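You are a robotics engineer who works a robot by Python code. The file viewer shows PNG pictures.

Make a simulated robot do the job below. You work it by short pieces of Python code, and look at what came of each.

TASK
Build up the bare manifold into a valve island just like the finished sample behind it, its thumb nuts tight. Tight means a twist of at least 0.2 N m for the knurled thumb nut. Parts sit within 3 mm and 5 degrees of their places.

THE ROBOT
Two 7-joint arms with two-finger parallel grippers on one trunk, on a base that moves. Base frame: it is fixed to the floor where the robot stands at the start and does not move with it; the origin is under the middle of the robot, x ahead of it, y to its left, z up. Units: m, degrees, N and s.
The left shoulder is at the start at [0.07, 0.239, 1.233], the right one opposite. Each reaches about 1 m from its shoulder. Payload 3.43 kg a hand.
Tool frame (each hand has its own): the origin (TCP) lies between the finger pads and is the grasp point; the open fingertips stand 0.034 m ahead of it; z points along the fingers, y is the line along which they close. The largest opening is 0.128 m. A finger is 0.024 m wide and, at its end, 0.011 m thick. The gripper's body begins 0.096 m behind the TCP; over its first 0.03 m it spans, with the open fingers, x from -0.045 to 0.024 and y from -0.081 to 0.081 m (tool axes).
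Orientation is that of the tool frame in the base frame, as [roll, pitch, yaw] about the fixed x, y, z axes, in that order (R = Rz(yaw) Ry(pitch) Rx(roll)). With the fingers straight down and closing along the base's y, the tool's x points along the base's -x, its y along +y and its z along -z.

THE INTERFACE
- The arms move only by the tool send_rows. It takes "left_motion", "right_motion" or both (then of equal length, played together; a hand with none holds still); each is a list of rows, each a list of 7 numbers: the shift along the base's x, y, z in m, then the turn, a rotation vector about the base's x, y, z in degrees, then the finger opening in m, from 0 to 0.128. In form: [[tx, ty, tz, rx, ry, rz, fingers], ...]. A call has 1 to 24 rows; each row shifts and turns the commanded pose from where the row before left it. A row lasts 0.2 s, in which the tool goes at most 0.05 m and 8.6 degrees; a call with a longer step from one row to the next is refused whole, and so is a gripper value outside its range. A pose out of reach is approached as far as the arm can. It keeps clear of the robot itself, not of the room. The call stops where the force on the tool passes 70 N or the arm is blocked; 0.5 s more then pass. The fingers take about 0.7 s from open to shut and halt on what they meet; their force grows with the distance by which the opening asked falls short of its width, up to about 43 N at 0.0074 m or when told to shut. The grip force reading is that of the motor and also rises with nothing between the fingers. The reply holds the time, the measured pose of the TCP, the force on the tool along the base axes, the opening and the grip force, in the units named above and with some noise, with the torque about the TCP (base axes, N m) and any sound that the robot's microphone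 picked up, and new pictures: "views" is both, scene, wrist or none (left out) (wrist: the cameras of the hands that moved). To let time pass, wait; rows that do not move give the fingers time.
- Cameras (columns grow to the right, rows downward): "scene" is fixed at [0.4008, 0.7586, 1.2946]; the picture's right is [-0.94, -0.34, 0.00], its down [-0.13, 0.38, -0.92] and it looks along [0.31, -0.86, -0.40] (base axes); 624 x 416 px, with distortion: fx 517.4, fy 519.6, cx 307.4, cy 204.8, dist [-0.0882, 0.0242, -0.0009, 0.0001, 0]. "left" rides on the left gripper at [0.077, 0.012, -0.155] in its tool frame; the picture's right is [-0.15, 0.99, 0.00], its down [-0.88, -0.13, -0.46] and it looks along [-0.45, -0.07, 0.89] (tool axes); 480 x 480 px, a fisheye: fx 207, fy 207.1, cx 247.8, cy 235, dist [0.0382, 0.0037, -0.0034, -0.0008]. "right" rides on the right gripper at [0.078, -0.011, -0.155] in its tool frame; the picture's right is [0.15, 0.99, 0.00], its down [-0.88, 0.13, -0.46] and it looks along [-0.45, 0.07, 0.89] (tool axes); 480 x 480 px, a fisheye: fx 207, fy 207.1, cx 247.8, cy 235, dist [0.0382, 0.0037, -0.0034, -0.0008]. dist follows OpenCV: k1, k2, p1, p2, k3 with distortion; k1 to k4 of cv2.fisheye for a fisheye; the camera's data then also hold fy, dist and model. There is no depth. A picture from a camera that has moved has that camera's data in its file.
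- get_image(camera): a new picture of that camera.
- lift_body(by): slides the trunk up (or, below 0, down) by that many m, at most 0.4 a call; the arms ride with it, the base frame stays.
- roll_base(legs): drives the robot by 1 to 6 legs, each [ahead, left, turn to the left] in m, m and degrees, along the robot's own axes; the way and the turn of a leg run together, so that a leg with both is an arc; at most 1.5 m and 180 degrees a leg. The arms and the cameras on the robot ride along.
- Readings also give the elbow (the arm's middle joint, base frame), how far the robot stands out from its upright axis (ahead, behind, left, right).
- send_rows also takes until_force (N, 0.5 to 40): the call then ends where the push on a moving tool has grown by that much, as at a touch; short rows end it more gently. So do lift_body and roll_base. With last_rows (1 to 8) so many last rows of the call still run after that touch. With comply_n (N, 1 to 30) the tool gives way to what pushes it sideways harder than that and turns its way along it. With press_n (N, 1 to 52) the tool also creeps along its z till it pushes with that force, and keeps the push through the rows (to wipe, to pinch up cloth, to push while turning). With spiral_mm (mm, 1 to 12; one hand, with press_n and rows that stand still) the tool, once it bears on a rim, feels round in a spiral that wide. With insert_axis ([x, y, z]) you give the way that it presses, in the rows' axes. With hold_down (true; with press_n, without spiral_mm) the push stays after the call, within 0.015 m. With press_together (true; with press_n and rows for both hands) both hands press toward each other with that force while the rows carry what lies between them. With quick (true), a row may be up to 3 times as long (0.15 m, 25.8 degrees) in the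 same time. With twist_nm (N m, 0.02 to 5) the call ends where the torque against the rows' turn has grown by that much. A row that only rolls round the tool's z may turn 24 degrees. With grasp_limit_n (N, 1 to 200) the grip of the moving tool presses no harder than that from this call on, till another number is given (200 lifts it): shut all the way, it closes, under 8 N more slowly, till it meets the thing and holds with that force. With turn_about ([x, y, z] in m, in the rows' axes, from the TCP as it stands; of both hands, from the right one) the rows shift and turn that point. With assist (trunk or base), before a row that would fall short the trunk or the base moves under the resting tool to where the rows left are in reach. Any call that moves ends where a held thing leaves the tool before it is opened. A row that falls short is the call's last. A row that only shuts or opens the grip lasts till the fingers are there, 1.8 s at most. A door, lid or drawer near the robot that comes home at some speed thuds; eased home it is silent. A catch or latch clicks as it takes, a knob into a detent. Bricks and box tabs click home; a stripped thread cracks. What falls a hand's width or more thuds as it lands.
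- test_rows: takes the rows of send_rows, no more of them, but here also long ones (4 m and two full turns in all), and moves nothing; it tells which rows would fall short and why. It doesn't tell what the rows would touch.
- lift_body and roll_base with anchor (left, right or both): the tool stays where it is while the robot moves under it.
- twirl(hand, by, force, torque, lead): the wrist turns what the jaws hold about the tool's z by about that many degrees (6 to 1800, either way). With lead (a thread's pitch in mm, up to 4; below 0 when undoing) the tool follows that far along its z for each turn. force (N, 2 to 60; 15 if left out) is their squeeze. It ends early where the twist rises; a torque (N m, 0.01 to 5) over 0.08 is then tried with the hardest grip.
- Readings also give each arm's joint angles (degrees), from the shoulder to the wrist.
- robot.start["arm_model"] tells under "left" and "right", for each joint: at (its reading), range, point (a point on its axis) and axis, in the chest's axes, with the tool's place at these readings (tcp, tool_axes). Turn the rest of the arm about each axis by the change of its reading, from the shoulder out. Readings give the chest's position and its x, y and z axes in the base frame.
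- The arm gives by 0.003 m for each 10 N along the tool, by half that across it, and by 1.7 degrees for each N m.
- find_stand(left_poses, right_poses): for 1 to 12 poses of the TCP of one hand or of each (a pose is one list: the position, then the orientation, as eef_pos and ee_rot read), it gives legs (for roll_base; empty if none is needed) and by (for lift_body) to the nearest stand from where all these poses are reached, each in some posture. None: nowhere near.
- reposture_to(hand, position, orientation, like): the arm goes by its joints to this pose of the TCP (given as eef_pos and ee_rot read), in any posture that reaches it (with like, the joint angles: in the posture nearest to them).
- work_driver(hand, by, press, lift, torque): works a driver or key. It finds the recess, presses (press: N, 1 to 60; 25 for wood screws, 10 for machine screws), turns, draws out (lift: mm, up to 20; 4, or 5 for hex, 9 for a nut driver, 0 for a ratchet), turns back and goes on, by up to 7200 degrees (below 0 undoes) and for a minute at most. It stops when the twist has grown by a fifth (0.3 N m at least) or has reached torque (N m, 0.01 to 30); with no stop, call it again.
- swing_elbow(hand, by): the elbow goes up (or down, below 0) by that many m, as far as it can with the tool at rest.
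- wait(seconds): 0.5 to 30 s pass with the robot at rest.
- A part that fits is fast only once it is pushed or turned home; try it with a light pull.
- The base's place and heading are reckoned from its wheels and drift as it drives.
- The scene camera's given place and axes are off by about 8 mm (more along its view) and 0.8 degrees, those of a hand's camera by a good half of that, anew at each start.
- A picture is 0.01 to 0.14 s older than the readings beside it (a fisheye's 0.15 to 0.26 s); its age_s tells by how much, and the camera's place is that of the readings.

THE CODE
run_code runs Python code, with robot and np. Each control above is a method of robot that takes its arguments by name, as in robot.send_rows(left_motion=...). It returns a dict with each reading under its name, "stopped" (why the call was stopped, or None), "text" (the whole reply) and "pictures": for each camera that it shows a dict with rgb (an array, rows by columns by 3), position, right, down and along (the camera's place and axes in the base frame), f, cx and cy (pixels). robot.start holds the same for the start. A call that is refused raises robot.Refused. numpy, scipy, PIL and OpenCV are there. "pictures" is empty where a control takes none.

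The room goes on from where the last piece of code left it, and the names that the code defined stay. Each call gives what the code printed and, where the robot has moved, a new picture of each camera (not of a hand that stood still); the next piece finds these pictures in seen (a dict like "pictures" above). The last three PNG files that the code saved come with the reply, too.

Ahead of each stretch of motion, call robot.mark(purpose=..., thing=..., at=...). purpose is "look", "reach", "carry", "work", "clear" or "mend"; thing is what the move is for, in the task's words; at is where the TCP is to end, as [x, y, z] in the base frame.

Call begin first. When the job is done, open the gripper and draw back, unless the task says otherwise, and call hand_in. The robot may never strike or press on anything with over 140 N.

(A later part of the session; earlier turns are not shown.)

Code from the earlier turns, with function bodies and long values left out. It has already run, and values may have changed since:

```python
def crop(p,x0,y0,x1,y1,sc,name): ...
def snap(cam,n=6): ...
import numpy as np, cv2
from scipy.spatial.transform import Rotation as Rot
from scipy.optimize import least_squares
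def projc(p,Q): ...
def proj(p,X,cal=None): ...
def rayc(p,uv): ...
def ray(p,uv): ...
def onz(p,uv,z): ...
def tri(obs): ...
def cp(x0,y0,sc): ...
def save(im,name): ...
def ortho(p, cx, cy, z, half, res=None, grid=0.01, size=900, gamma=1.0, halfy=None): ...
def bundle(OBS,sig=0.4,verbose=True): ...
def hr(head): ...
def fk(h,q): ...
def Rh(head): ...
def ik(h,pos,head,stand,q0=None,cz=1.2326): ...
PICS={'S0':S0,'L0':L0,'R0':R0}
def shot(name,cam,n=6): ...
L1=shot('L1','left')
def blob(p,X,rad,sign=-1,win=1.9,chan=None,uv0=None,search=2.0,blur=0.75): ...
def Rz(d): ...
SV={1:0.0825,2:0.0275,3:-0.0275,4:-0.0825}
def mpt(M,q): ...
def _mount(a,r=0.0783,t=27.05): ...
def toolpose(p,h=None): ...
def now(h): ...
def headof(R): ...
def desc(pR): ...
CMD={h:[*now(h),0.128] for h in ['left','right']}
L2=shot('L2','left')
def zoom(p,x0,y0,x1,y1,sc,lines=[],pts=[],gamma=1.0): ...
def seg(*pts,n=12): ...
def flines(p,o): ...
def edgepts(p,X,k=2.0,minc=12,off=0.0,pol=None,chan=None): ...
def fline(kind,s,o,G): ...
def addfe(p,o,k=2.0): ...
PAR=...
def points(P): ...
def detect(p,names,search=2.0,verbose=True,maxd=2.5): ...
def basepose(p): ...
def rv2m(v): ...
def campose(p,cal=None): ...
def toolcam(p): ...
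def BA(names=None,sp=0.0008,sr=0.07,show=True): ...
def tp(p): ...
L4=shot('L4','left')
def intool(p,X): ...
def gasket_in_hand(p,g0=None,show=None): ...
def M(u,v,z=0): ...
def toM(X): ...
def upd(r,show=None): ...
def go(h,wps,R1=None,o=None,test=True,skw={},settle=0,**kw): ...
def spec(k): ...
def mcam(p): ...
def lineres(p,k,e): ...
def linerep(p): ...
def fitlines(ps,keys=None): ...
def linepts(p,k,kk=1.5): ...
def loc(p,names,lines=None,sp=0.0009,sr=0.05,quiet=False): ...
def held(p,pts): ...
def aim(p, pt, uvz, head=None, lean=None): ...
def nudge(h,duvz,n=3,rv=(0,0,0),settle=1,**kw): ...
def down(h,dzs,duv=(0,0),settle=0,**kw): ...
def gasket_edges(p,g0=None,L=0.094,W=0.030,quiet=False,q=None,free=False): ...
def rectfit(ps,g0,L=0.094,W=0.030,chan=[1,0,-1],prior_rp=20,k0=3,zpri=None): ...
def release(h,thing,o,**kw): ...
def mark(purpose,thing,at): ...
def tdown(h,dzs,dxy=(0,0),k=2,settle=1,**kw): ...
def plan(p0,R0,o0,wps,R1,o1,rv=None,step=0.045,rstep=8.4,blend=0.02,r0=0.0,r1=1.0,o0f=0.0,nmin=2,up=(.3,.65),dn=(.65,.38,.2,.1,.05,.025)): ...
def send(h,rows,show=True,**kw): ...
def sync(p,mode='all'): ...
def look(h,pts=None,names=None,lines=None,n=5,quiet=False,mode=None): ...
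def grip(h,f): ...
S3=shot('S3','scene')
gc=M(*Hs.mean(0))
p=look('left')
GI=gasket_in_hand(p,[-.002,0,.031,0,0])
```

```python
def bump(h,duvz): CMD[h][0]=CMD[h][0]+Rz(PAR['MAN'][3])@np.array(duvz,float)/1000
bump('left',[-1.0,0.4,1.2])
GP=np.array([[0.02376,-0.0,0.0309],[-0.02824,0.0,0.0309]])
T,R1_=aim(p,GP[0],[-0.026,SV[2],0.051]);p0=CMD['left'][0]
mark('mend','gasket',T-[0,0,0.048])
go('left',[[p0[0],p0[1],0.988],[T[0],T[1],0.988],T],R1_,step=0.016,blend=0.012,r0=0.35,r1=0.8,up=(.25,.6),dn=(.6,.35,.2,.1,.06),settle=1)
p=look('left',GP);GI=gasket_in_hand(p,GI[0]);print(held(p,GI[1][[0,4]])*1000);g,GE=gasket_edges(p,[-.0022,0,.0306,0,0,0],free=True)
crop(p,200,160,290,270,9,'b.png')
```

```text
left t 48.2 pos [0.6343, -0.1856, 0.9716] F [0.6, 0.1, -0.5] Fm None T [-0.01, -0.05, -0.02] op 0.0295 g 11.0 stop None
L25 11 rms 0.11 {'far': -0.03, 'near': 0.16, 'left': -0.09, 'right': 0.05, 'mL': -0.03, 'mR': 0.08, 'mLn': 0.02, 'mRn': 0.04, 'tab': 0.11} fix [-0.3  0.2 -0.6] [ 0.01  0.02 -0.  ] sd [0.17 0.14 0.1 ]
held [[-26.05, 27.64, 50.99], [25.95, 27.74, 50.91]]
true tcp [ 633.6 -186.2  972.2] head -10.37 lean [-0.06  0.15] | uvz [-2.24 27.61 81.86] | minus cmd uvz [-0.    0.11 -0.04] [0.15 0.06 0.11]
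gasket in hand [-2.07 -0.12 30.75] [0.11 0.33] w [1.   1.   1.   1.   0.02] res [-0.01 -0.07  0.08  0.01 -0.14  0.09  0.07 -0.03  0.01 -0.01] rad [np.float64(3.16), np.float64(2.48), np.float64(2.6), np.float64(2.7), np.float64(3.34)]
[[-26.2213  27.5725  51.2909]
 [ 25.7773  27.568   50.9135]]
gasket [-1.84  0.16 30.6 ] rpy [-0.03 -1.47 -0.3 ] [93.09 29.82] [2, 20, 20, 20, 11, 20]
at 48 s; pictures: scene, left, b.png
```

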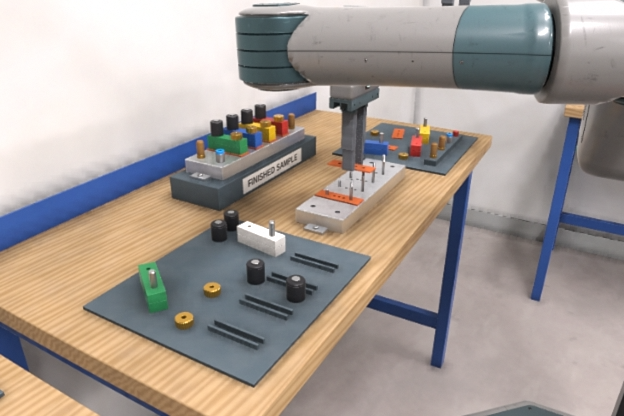

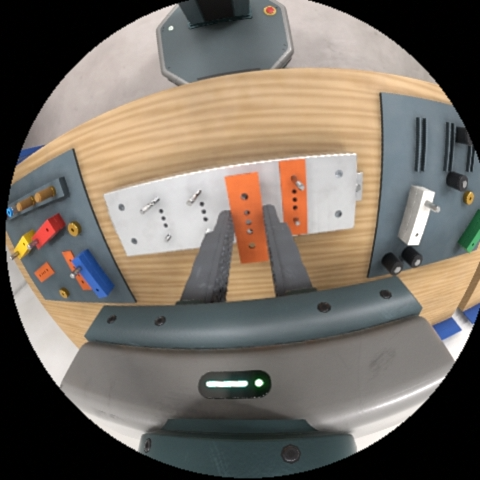

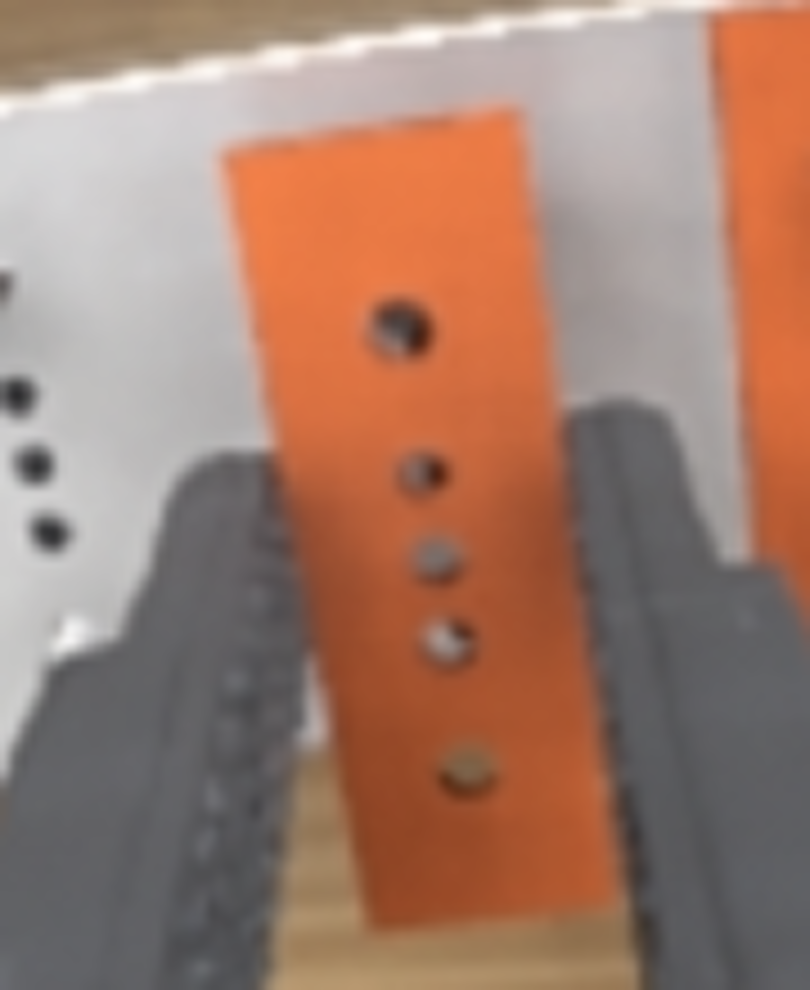

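```python
GP=np.array([[0.0239,-0.00005,0.0308],[-0.0281,0.0,0.0308]])
down('left',[.8,1,1,.8],duv=(0.0004,0),until_force=3)
p=look('left',GP)
crop(p,200,160,290,270,9,'b.png')
```

```text
left t 49.4 pos [0.6339, -0.185, 0.9692] F [0.4, 0.3, 0.6] Fm None T [-0.01, -0.01, 0.02] op 0.0295 g 11.0 stop None
L26 12 rms 0.07 {'far': -0.05, 'near': 0.13, 'left': -0.03, 'right': 0.01, 'mL': -0.1, 'mR': 0.09, 'mLn': -0.02, 'mRn': -0.0, 'tab': 0.01} fix [-0.5 -1.2  0.3] [-0.02 -0.02 -0.01] sd [0.16 0.13 0.1 ]
held [[-25.6, 28.35, 48.97], [26.39, 28.52, 48.84]]
true tcp [ 634.4 -185.6  970. ] head -10.35 lean [-0.12  0.16] | uvz [-1.63 28.38 79.71] | minus cmd uvz [0.21 0.88 1.41] [0.16 0.12 0.12]
at 49 s; pictures: scene, b.png
```

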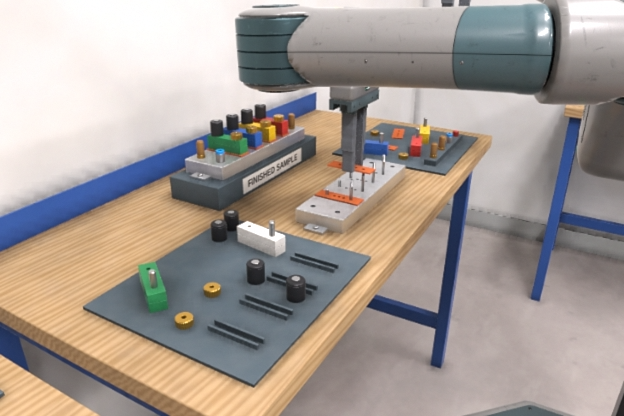

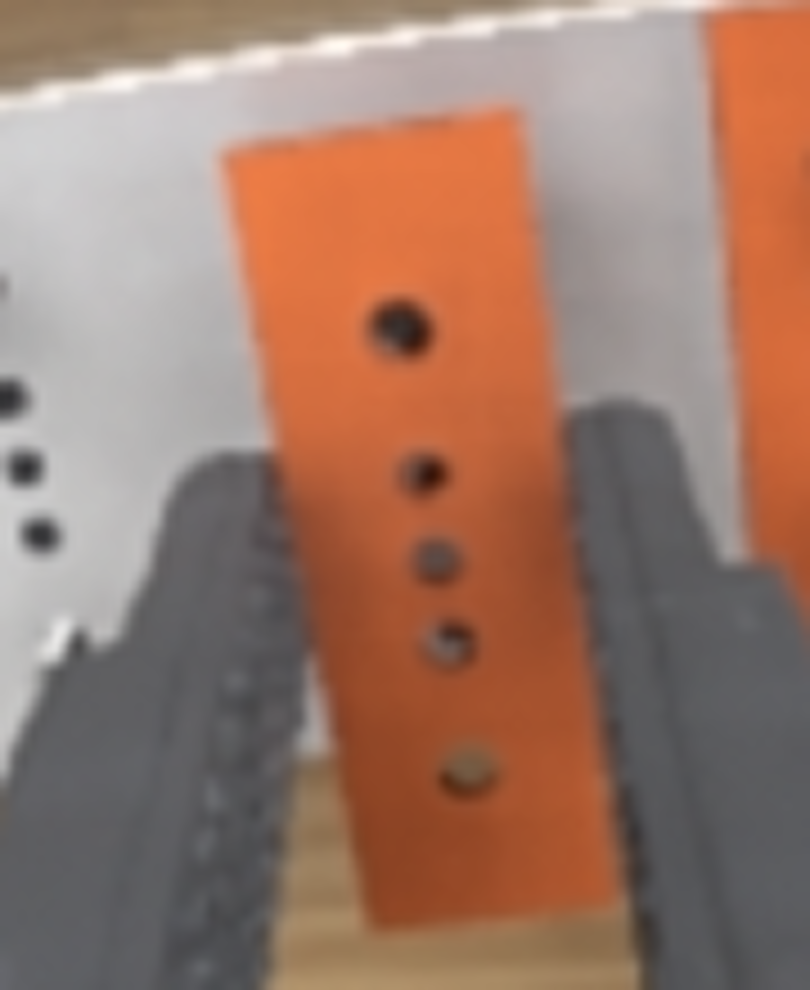

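```python
down('left',[0,.3,.5,.7,1,1,1.2,1.5],duv=(-0.00015,-0.0007),until_force=3)
p=look('left',GP);g,GE=gasket_edges(p,[-.0022,0,.0306,0,0,0],free=True)
crop(p,200,160,290,270,9,'b.png')
```

```text
left t 51.5 pos [0.6327, -0.1851, 0.9617] F [0.2, -0.2, -0.1] Fm None T [0.0, 0.02, -0.01] op 0.0295 g 11.1 stop None
L27 11 rms 0.07 {'far': 0.01, 'near': 0.17, 'left': -0.0, 'right': -0.05, 'mL': -0.1, 'mR': 0.11, 'mLn': -0.02, 'mRn': 0.01, 'tab': 0.03} fix [ 0.7 -0.5  0.4] [-0.01 -0.02  0.1 ] sd [0.16 0.12 0.09]
held [[-26.45, 28.21, 41.73], [25.55, 28.4, 41.63]]
true tcp [ 633.5 -185.6  962.8] head -10.33 lean [-0.09  0.14] | uvz [-2.49 28.26 72.48] | minus cmd uvz [-0.5   1.46  0.38] [0.14 0.09 0.15]
gasket [-1.86  0.12 30.6 ] rpy [-0.03 -1.32 -0.2 ] [93.17 29.82] [7, 20, 20, 20, 11, 20]
at 51 s; pictures: scene, left, b.png
```

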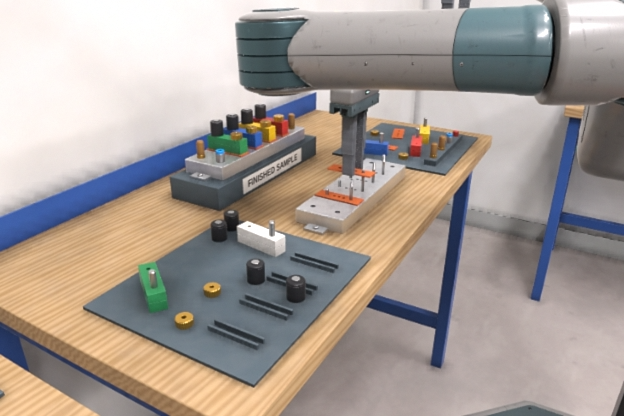

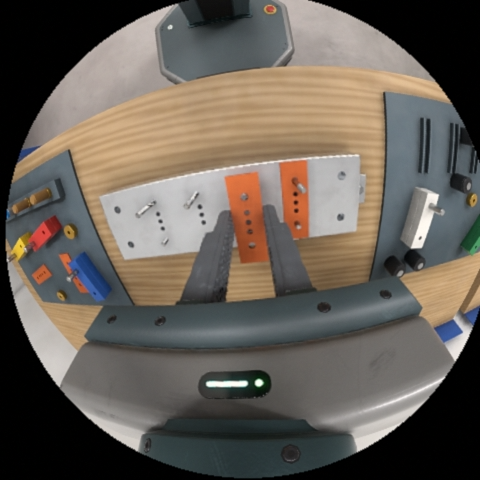

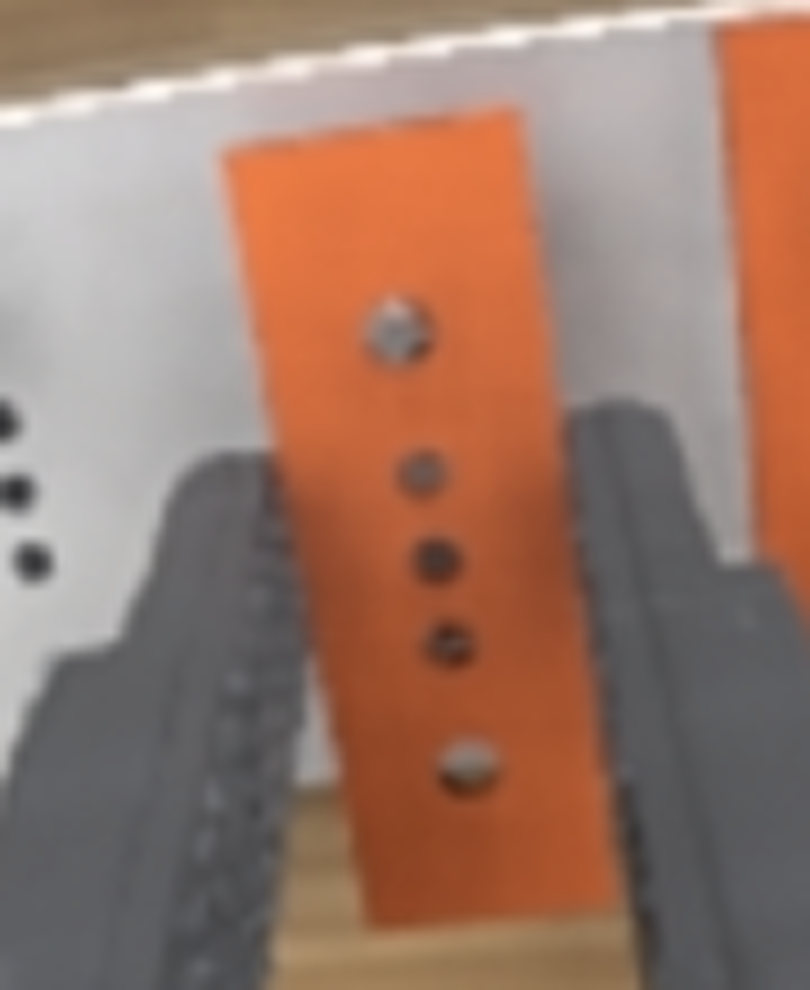

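```python
down('left',[2,3,4,4,4,3,2,1.5,1.2,1.2,1.2,1.5,2,2,2,1.5,1,.7,.5],duv=(0.0003,-0.0007),until_force=3.5,settle=1)
p=look('left',GP);g,GE=gasket_edges(p,[-.0022,0,.0306,0,0,0],free=True)
crop(p,200,160,290,270,9,'b.png')
```

```text
left t 55.8 pos [0.634, -0.1859, 0.9242] F [-0.9, 0.5, 0.0] Fm None T [0.03, 0.02, 0.02] op 0.0295 g 10.7 stop stopped in row 19 (left hand): the force on the tool changed by as much as was asked; the commanded pose now lies on the row's line, as far along as the tool got
L28 9 rms 0.06 {'far': -0.02, 'near': 0.34, 'left': -0.1, 'right': -0.12, 'mL': -0.09, 'mR': 0.11, 'mLn': -0.15, 'mRn': -0.05, 'tab': 0.07} fix [ 1.   0.4 -0.3] [-0.02  0.    0.01] sd [0.14 0.11 0.09]
held [[-25.96, 26.88, 3.43], [26.04, 27.03, 3.26]]
true tcp [ 633.8 -187.   924.5] head -10.38 lean [-0.17  0.17] | uvz [-1.95 26.9  34.15] | minus cmd uvz [-0.26  0.8   0.35] [0.17 0.16 0.1 ]
gasket [-2.22  0.06 30.6 ] rpy [-0.09  0.01 -0.01] [94.15 29.69] [20, 20, 20, 20, 11, 20]
at 56 s; pictures: scene, left, b.png
```

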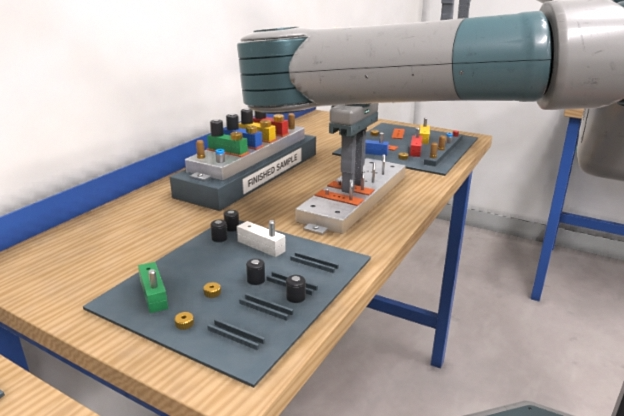

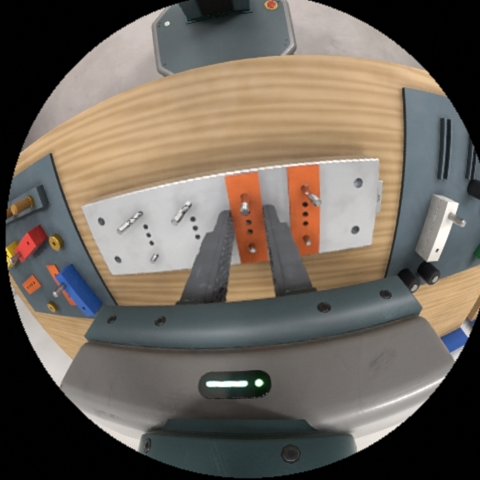

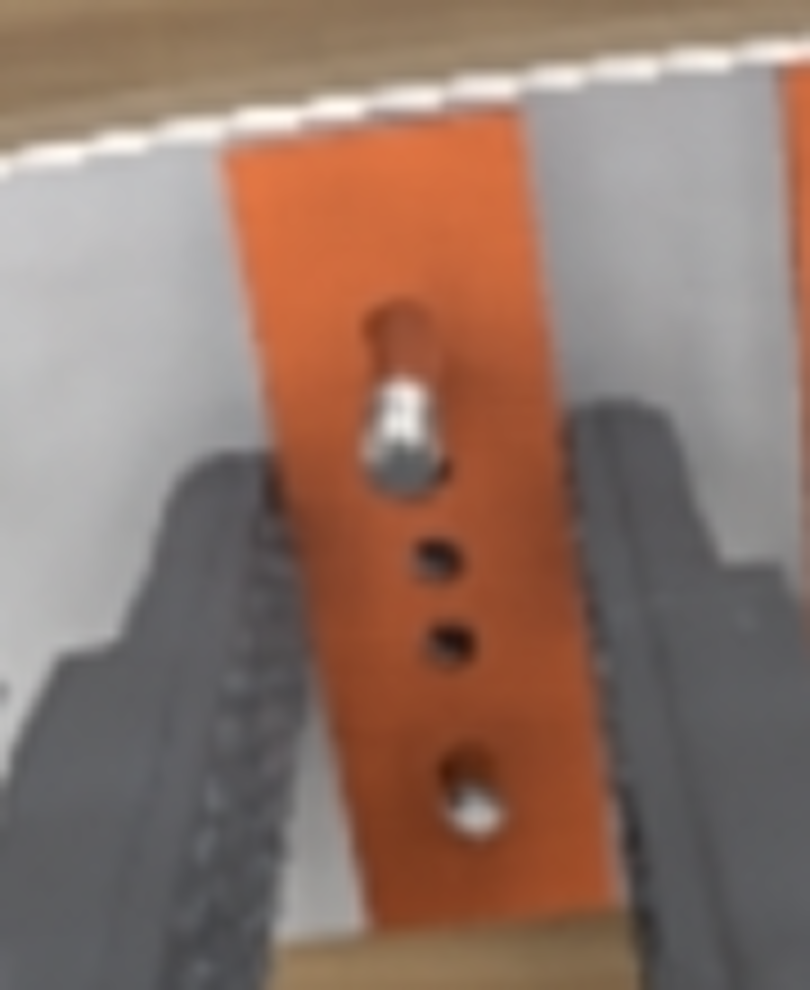

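```python
L28=p;zv=PAR['zv'][0];print(zv,PAR['vG'],PAR['vW'],PAR['zc'],PAR['zn'])
save(np.hstack([ortho(q,0.816,0.243,zv,0.06,size=500,grid=0.01) for q in (S3,L1,L2)]),'a.png')
save(np.hstack([ortho(q,0.73,0.057,zv,0.06,size=500,grid=0.01) for q in (S3,L4,L2)]),'b.png')
```

```text
0.8966289398548246 [0.8373 0.2264] [0.7537 0.0485] [0.8995] [0.8785]
at 56 s; pictures: a.png, b.png
```

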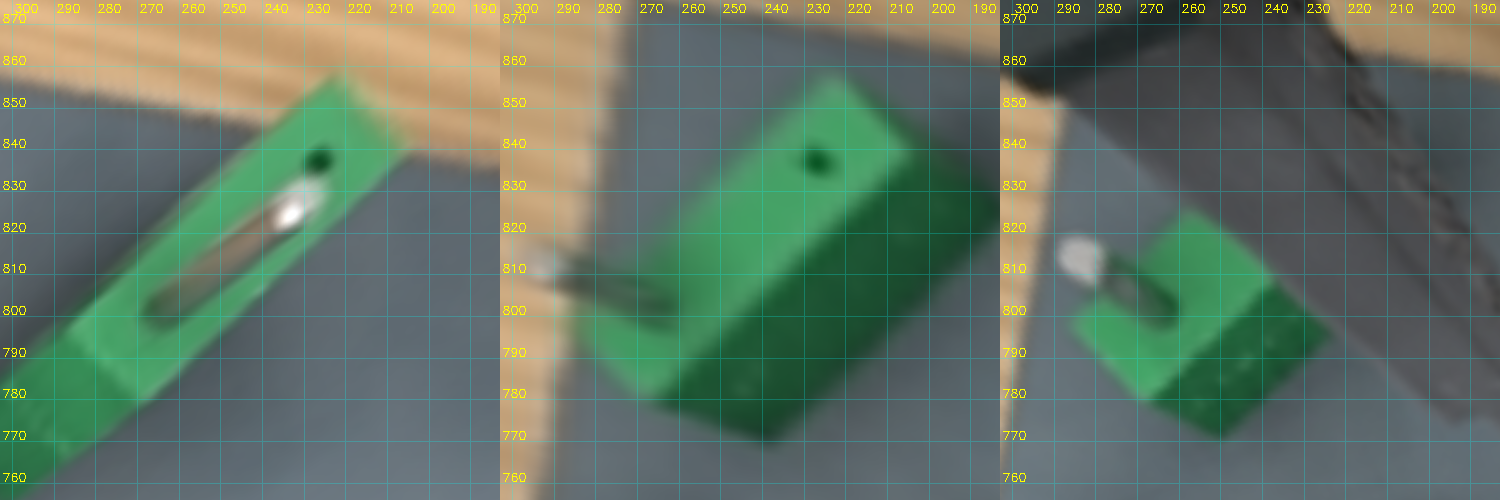

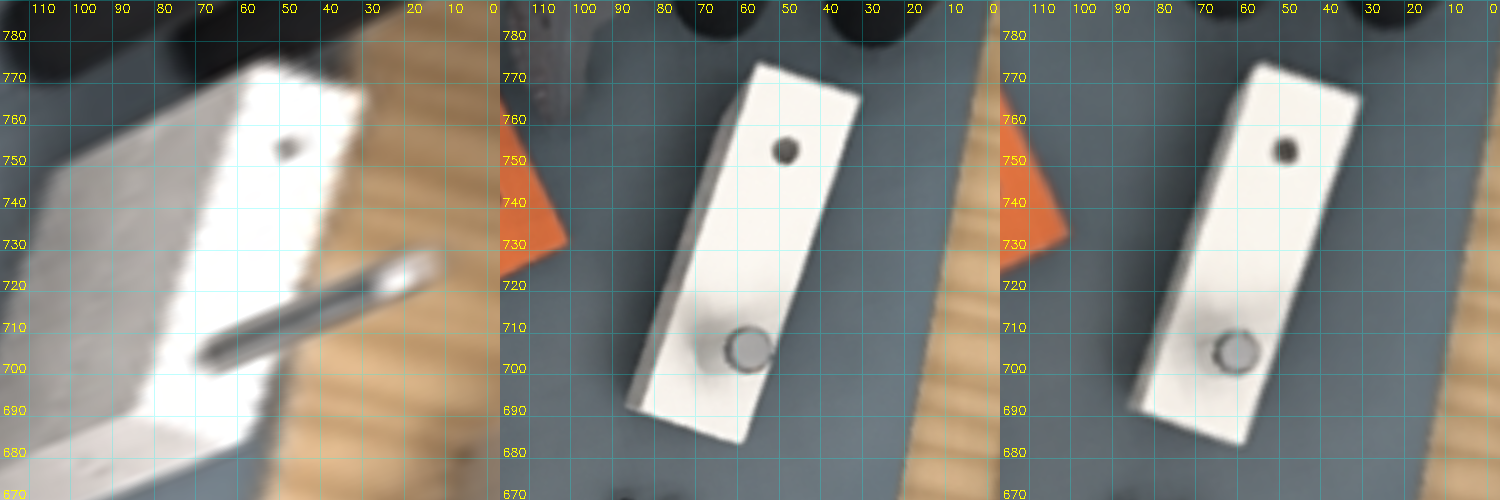

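```python
sync(L28,'pos')
release('left','gasket',0.038)
vc=np.array([0.8192,0.2451,zv]);TG=vc+[0,0,0.012];p0=CMD['left'][0]
mark('reach','green valve',TG)
go('left',[[p0[0],p0[1],0.99],[TG[0],TG[1],0.99],TG+[0,0,0.03]],134.0,0.042,blend=0.025,r0=0.085,r1=0.92,rstep=8.55,up=(.3,.65),dn=(.5,.2,.07))
p=look('left',names=['c','vW','n1','n2','vG'],lines=[]);print(intool(p,vc)*1000,intool(p,np.r_[PAR['vG'],zv])*1000)
crop(p,160,140,340,320,6,'b.png');save(ortho(p,0.816,0.243,zv,0.06,size=700,grid=0.01),'a.png')
```

```text
true tcp [ 633.8 -187.   924.5] head -10.38 lean [-0.17  0.17] | uvz [-1.95 26.9  34.15] | minus cmd uvz [-0.26  0.8   0.35] [0.17 0.16 0.1 ]
left t 56.4 pos [0.6337, -0.187, 0.926] F [0.0, -0.2, 0.0] Fm [-0.48, 0.17, -0.04] T [-0.02, -0.01, 0.01] op 0.0384 g 0.1 stop None
left t 62.1 pos [0.8176, 0.2446, 0.9398] F [0.2, 0.7, -0.8] Fm None T [0.03, -0.01, -0.02] op 0.0424 g 0.0 stop None
L29 6 rms 0.12 {} fix [ 0.8  1.1 -1.4] [-0.01 -0.01 -0.09] sd [0.18 0.21 0.15]
true tcp [817.3 246.  940.2] head 133.83 lean [0.14 0.06] | uvz [ 99.73 486.04  49.9 ] | minus cmd uvz [-2.07  0.52  1.58] [ 0.06 -0.14 -0.17]
[ 1.9405 -0.6751 43.5818] [27.9972 -0.7829 43.6091]
at 62 s; pictures: scene, left, b.png, a.png
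```

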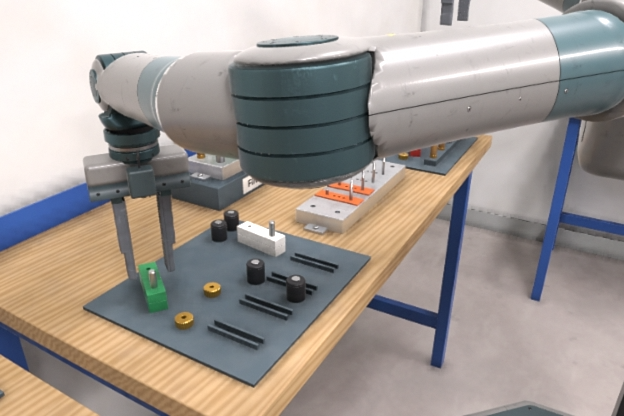

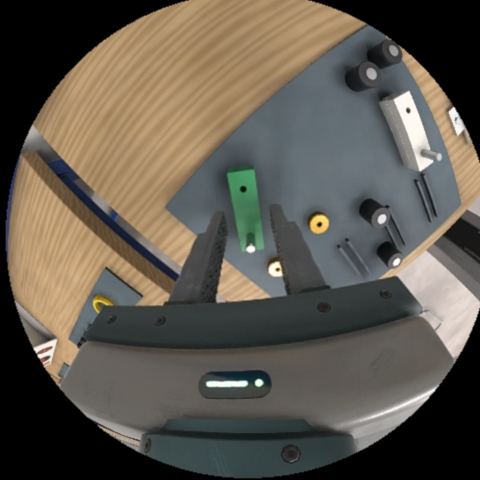

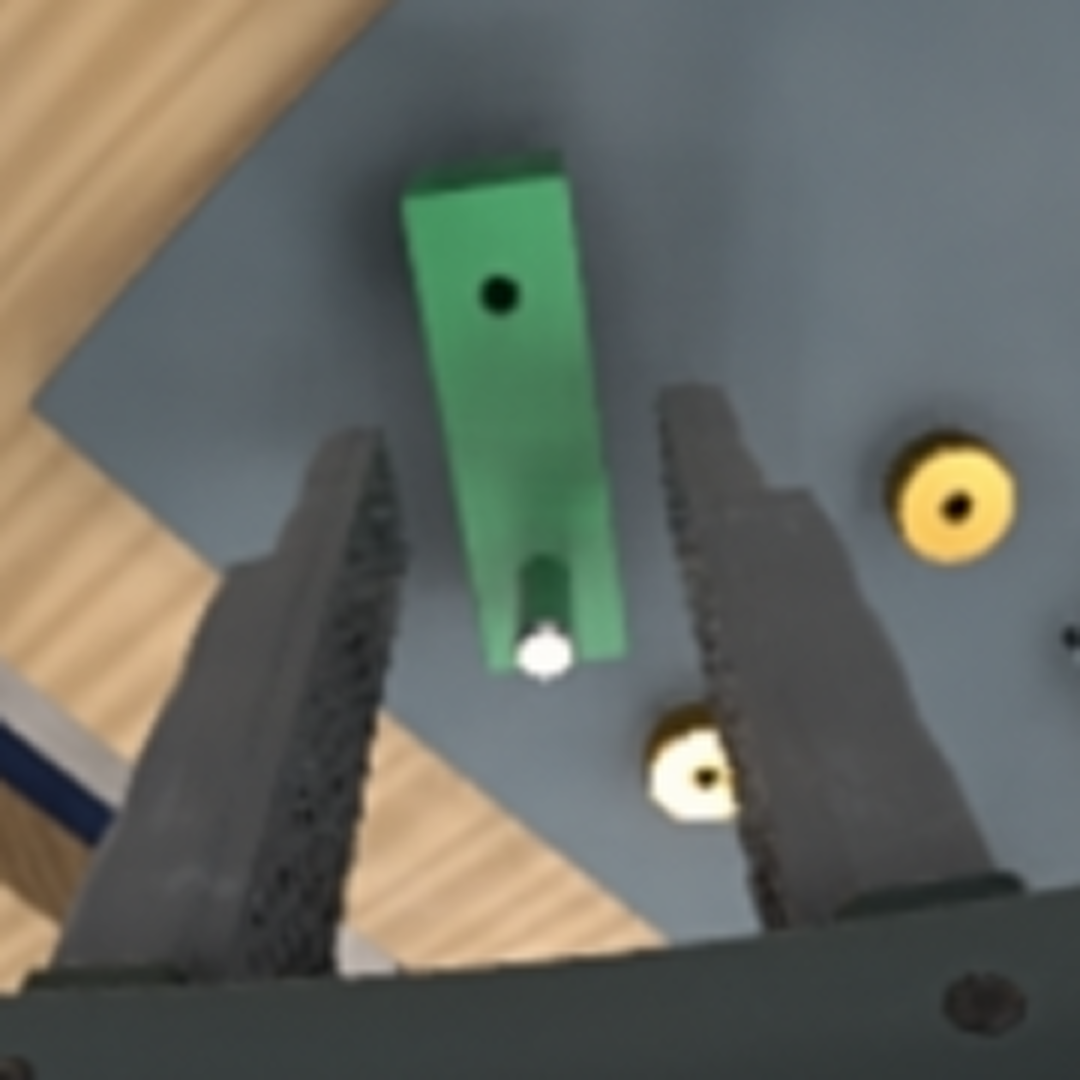

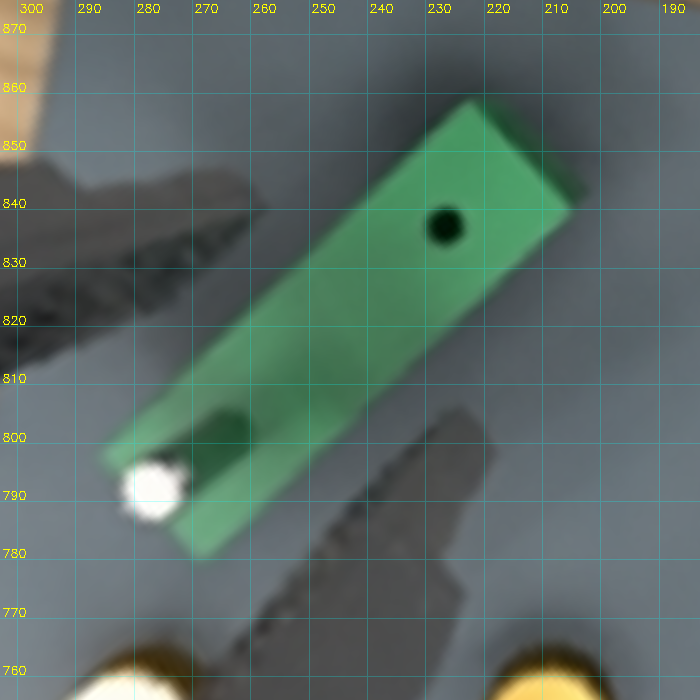

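```python
L29=p
tdown('left',[5,9,9,5,2.2,.8],(0.0012,-0.0005),settle=0)
grip('left',35)
p=look('left',names=['c','vW','n1','n2'],lines=[],mode='all')
def valve_in_hand(p,z=None,chan=None,x0=0.026):
    q=toolcam(p);a,R=tp(p)
    if z is None: z=(a[2]+R[2,0]*x0-zv)/-R[2,2]
    b=blob(q,[x0,0,z],rad=0.0032,chan=chan or [.3,.59,.11],search=3);X=onz(q,b['uv'],z)
    print('valve hole in hand',np.round(X*1000,2),'rad %.2f amp %.0f err %.1f'%(b['rad']*1000,b['amp'],b['err']));return X
def valve_yaw(p,X,chan):
    q=toolcam(p);out=[]
    for s in(-1,1):
        Q=np.r_[np.linspace([X[0]+.015,X[1]+s*.013,X[2]],[.016,X[1]+s*.013,X[2]],16),np.linspace([-.02,X[1]+s*.013,X[2]],[X[0]-.067,X[1]+s*.013,X[2]],16)]
        e,_=edgepts(q,Q,2,minc=8,chan=chan);E=onz(q,e,X[2]);c=np.polyfit(E[:,0],E[:,1],1);m=abs(np.polyval(c,E[:,0])-E[:,1])<.0005;c=np.polyfit(E[m,0],E[m,1],1);out.append(c)
        print('  side',s,len(e),'y at stud %.2f at dowel %.2f'%(np.polyval(c,X[0])*1000,np.polyval(c,X[0]-.052)*1000))
    c=np.mean(out,0);return c
VH=valve_in_hand(p);valve_yaw(p,VH,[-.5,1,-.5])
RG=tp(p)[1];print('up in tool',np.degrees(RG[2,:2]))
crop(p,160,140,340,320,6,'b.png')
```

```text
left t 63.7 pos [0.8218, 0.246, 0.9078] F [0.3, -0.5, 0.1] Fm None T [0.02, 0.0, -0.01] op 0.0424 g 0.1 stop None
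left t 64.8 pos [0.8216, 0.2458, 0.908] F [0.4, 0.0, 0.9] Fm [-0.07, 0.22, 0.03] T [0.01, -0.03, -0.01] op 0.0254 g 34.3 stop None
L30 4 rms 0.07 {} fix [-0.6 -1.1 -0.3] [-0.02 -0.02 -0.02] sd [0.18 0.21 0.17]
true tcp [821.2 245.7 908.3] head 133.81 lean [-0.08 -0.03] | uvz [103.7  486.43  18.  ] | minus cmd uvz [0.63 1.21 0.68] [-0.03  0.08 -0.19]
valve hole in hand [24.99 -0.07 11.66] rad 3.05 amp 101 err 5.6
  side -1 32 y at stud -13.05 at dowel -13.13
  side 1 32 y at stud 13.19 at dowel 13.29
up in tool [-0.0292  0.0764]
at 65 s; pictures: scene, left, b.png
```

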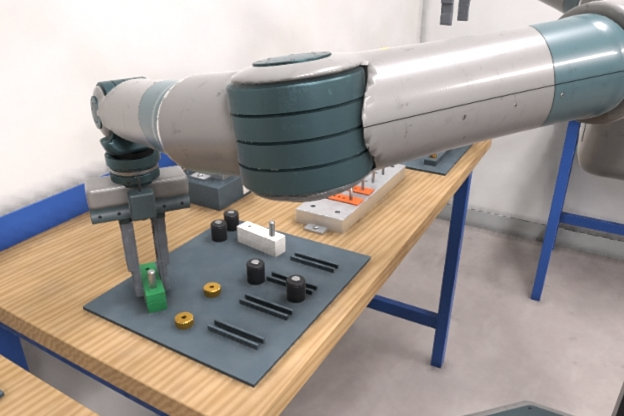

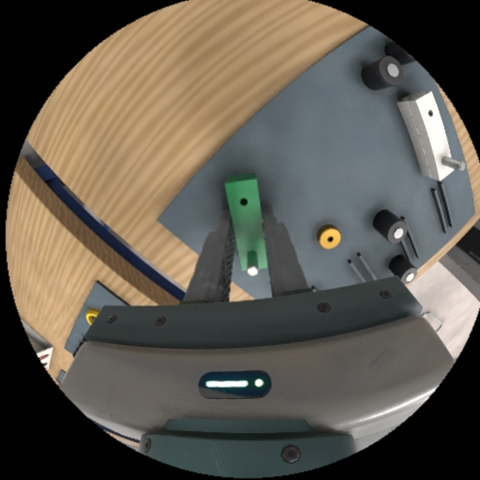

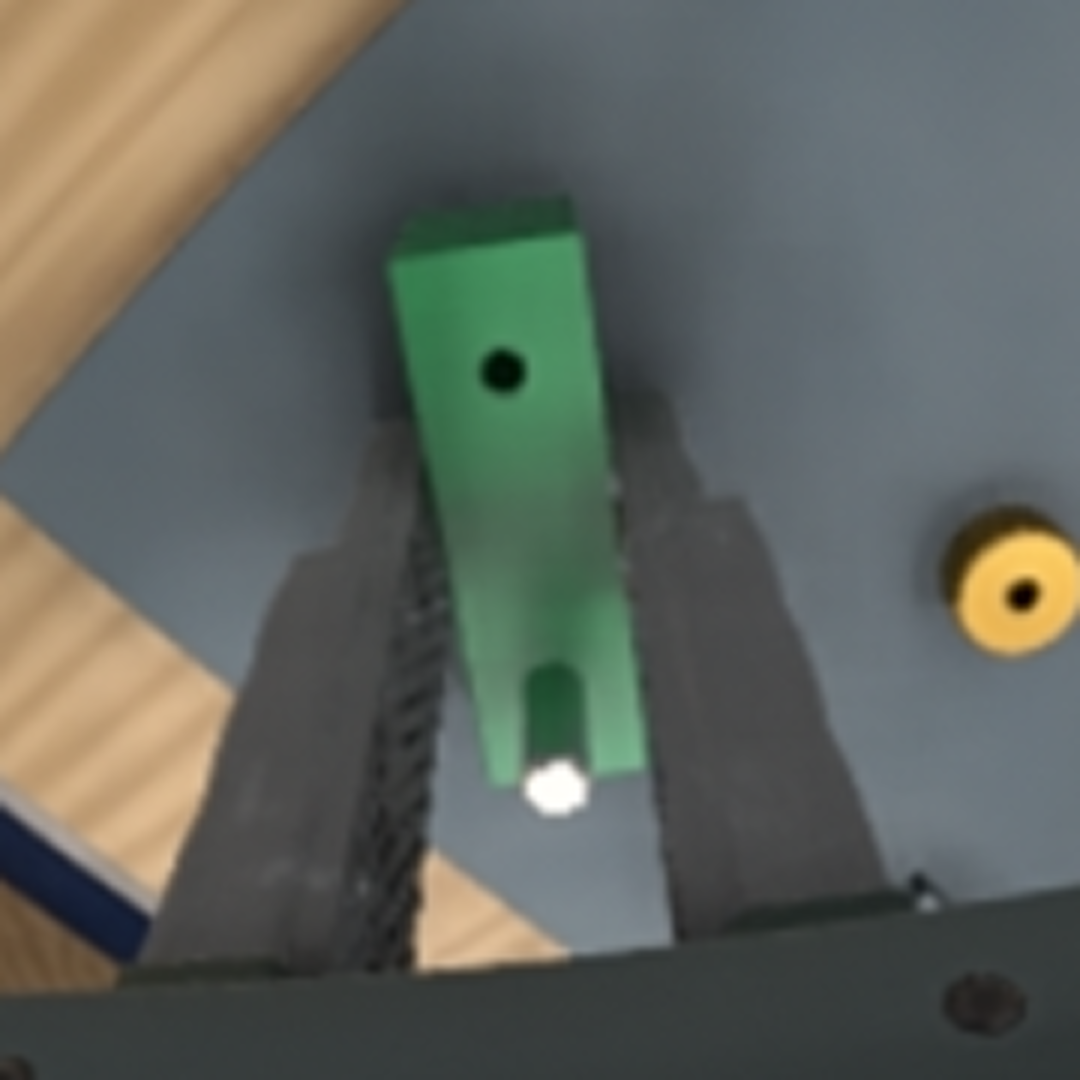

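```python
VP=np.array([[0.025,0.0,0.04166],[-0.027,0.00005,0.04166]])
T,R1_=aim(p,VP[0],[-0.026,SV[1],0.051]);p0=CMD['left'][0]
mark('carry','green valve',T-[0,0,0.048])
rows=go('left',[[p0[0],p0[1],0.99],[T[0],T[1],1.005],T],R1_,blend=0.025,r0=0.07,r1=0.94,rstep=8.55,dn=(.6,.3,.12,.05),test='only')
send('left',rows)
p=look('left',VP);valve_in_hand(p,0.01166)
crop(p,160,140,340,320,6,'b.png')
```

```text
test: 23 every row is in reach
left t 70.6 pos [0.6439, -0.1324, 0.9837] F [0.1, -0.2, -2.3] Fm None T [0.02, 0.0, -0.02] op 0.0254 g 34.6 stop None
L31 15 rms 0.09 {'far': -0.03, 'near': 0.09, 'left': 0.09, 'right': -0.05, 'mL': -0.05, 'mR': 0.02, 'mLn': -0.02, 'mRn': 0.04, 'tab': 0.0} fix [ 0.2 -0.6  1.1] [-0.02 -0.02 -0.05] sd [0.16 0.13 0.08]
held [[-26.63, 80.8, 50.71], [25.36, 81.14, 50.58]]
true tcp [ 644.  -133.9  982.6] head -10.16 lean [-0.14  0.02] | uvz [-1.53 80.94 92.31] | minus cmd uvz [-0.53 -1.56 -0.35] [0.02 0.14 0.32]
valve hole in hand [25.59  0.21 11.66] rad 3.12 amp 84 err 3.1
at 71 s; pictures: scene, left, b.png
```

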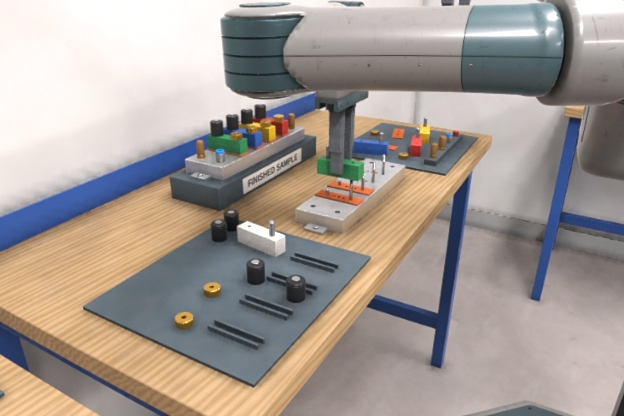

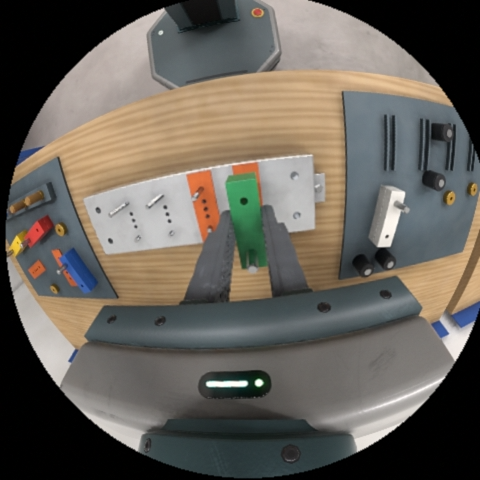

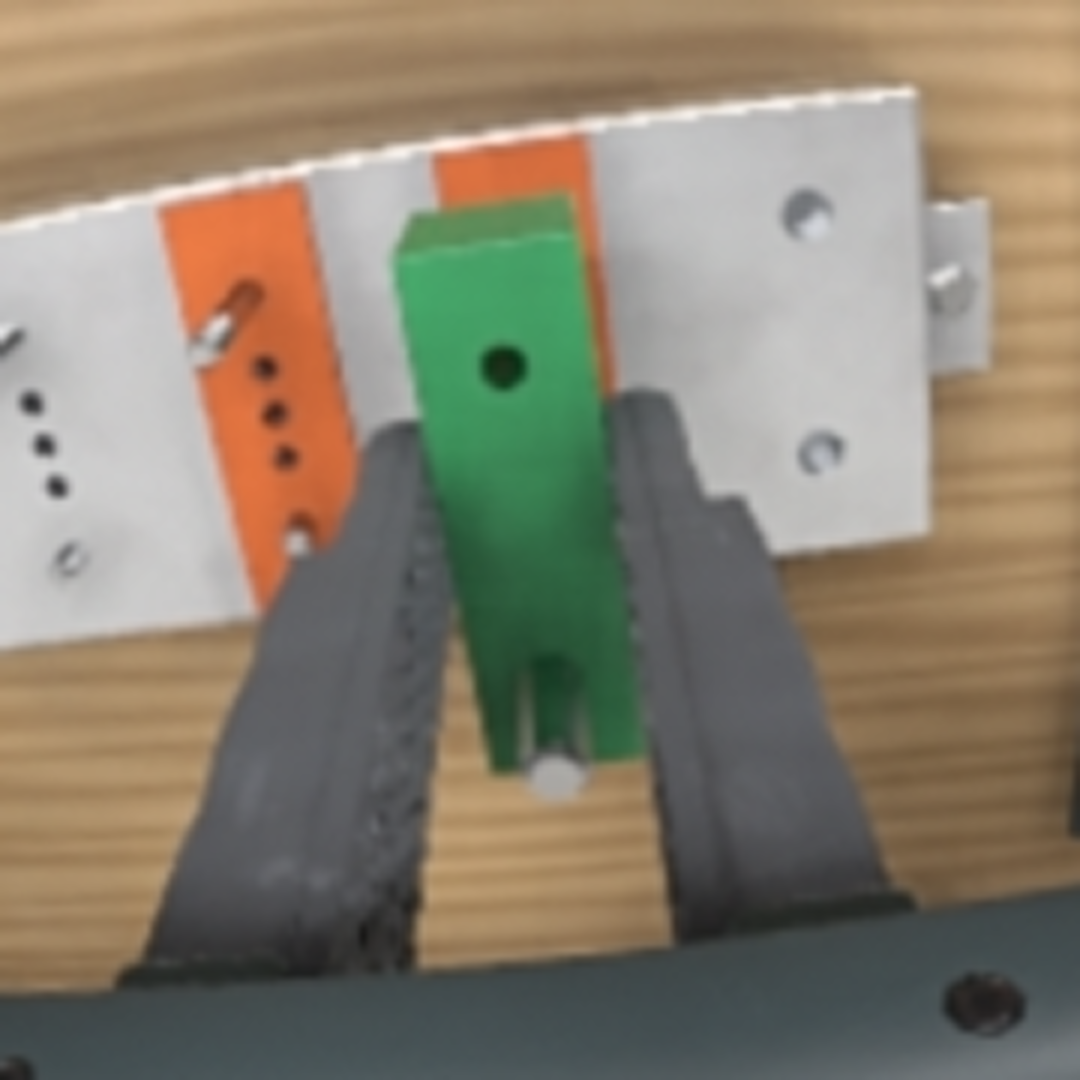

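```python
L31=p
VDIM=dict(tz=0.024,tx=-0.026)
def valve_fit(p,g0,chan,quiet=False,q=None):
    q=toolcam(p) if q is None else q;g=np.array(g0,float)
    def T(g,Q): return g[:3]+np.asarray(Q)@Rot.from_euler('xyz',g[3:6],degrees=True).as_matrix().T
    S=[([.041,s*.013,0],[.016,s*.013,0],chan) for s in(-1,1)]+[([-.02,s*.013,0],[-.041,s*.013,0],chan) for s in(-1,1)]+[([.044,-.01,.03],[.044,.01,.03],None),([-.044,-.012,0],[-.044,-.009,0],None),([-.044,.006,0],[-.044,.0115,0],None)]
    for it in range(2):
        E=[rayc(p,edgepts(q,T(g,np.linspace(a,b,16)),3 if it==0 else 1.5,minc=6,chan=ch)[0]) for a,b,ch in S];c,R=campose(q)
        bh=blob(q,T(g,[.026,0,0]),rad=.0032,chan=[.3,.59,.11],search=3)
        bt=blob(q,T(g,[VDIM['tx'],0,-VDIM['tz']]),rad=.0042,sign=1,chan=[0.3,0,1],win=1.35,search=3)
        def f(x):
            out=[[x[3]/0.2,x[4]/1.0],(proj(q,T(x,[.026,0,0]))-bh['uv'])/.1]
            for (a,b,ch),e in zip(S,E):
                A,B=T(x,[a,b]);nn=np.cross(A-c,B-c);r=e@R.T@nn/np.linalg.norm(nn)*207/.25;out.append(r/(1+r*r)**.3*.4)
            return np.concatenate(out)
        s=least_squares(f,g,x_scale=[.001]*3+[1]*3,method='lm');g=s.x
    sd=np.sqrt(np.diag(np.linalg.inv(s.jac.T@s.jac)))
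    if not quiet: print('valve',np.round(g[:3]*1000,2),'rpy',np.round(g[3:],2),'sd',np.round(sd*[1e3,1e3,1e3,1,1,1],2),'hole px',np.round(bh['uv'],2),'tube px',np.round(bt['uv'],2),'tube res',np.round(bt['uv']-proj(q,T(g,[VDIM['tx'],0,-VDIM['tz']])),2),'bottom',np.round(T(g,[[.026,0,.03],[-.026,0,.03]])*1000,2).tolist())
    return g,T(g,[[.026,0,.03],[-.026,0,.03]])
for n_ in ['L30','L31']: valve_fit(PICS[n_],[-.001,0,.0117,0,0,0],[-.5,1,-.5])
a=np.hstack([zoom(PICS[n_],215,165,280,280,9) for n_ in ['L30','L31']]);save(a,'a.png')
S4=shot('S4','scene');crop(S4,305,145,385,215,14,'b.png')
```

```text
valve [-0.96 -0.01 11.74] rpy [ 0.02  0.45 -0.03] sd [0.21 0.09 0.51 0.2  0.31 0.17] hole px [243.29 201.47] tube px [252.29 271.14] tube res [-0.07  1.61] bottom [[25.28, -0.03, 41.54], [-26.72, -0.01, 41.95]]
valve [-1.72 -0.03 15.9 ] rpy [-0.    0.15 -0.11] sd [0.16 0.08 0.41 0.2  0.26 0.15] hole px [243.52 200.74] tube px [252.08 270.06] tube res [-0.3   2.75] bottom [[24.36, -0.09, 45.83], [-27.64, 0.02, 45.96]]
at 71 s; pictures: a.png, b.png
```

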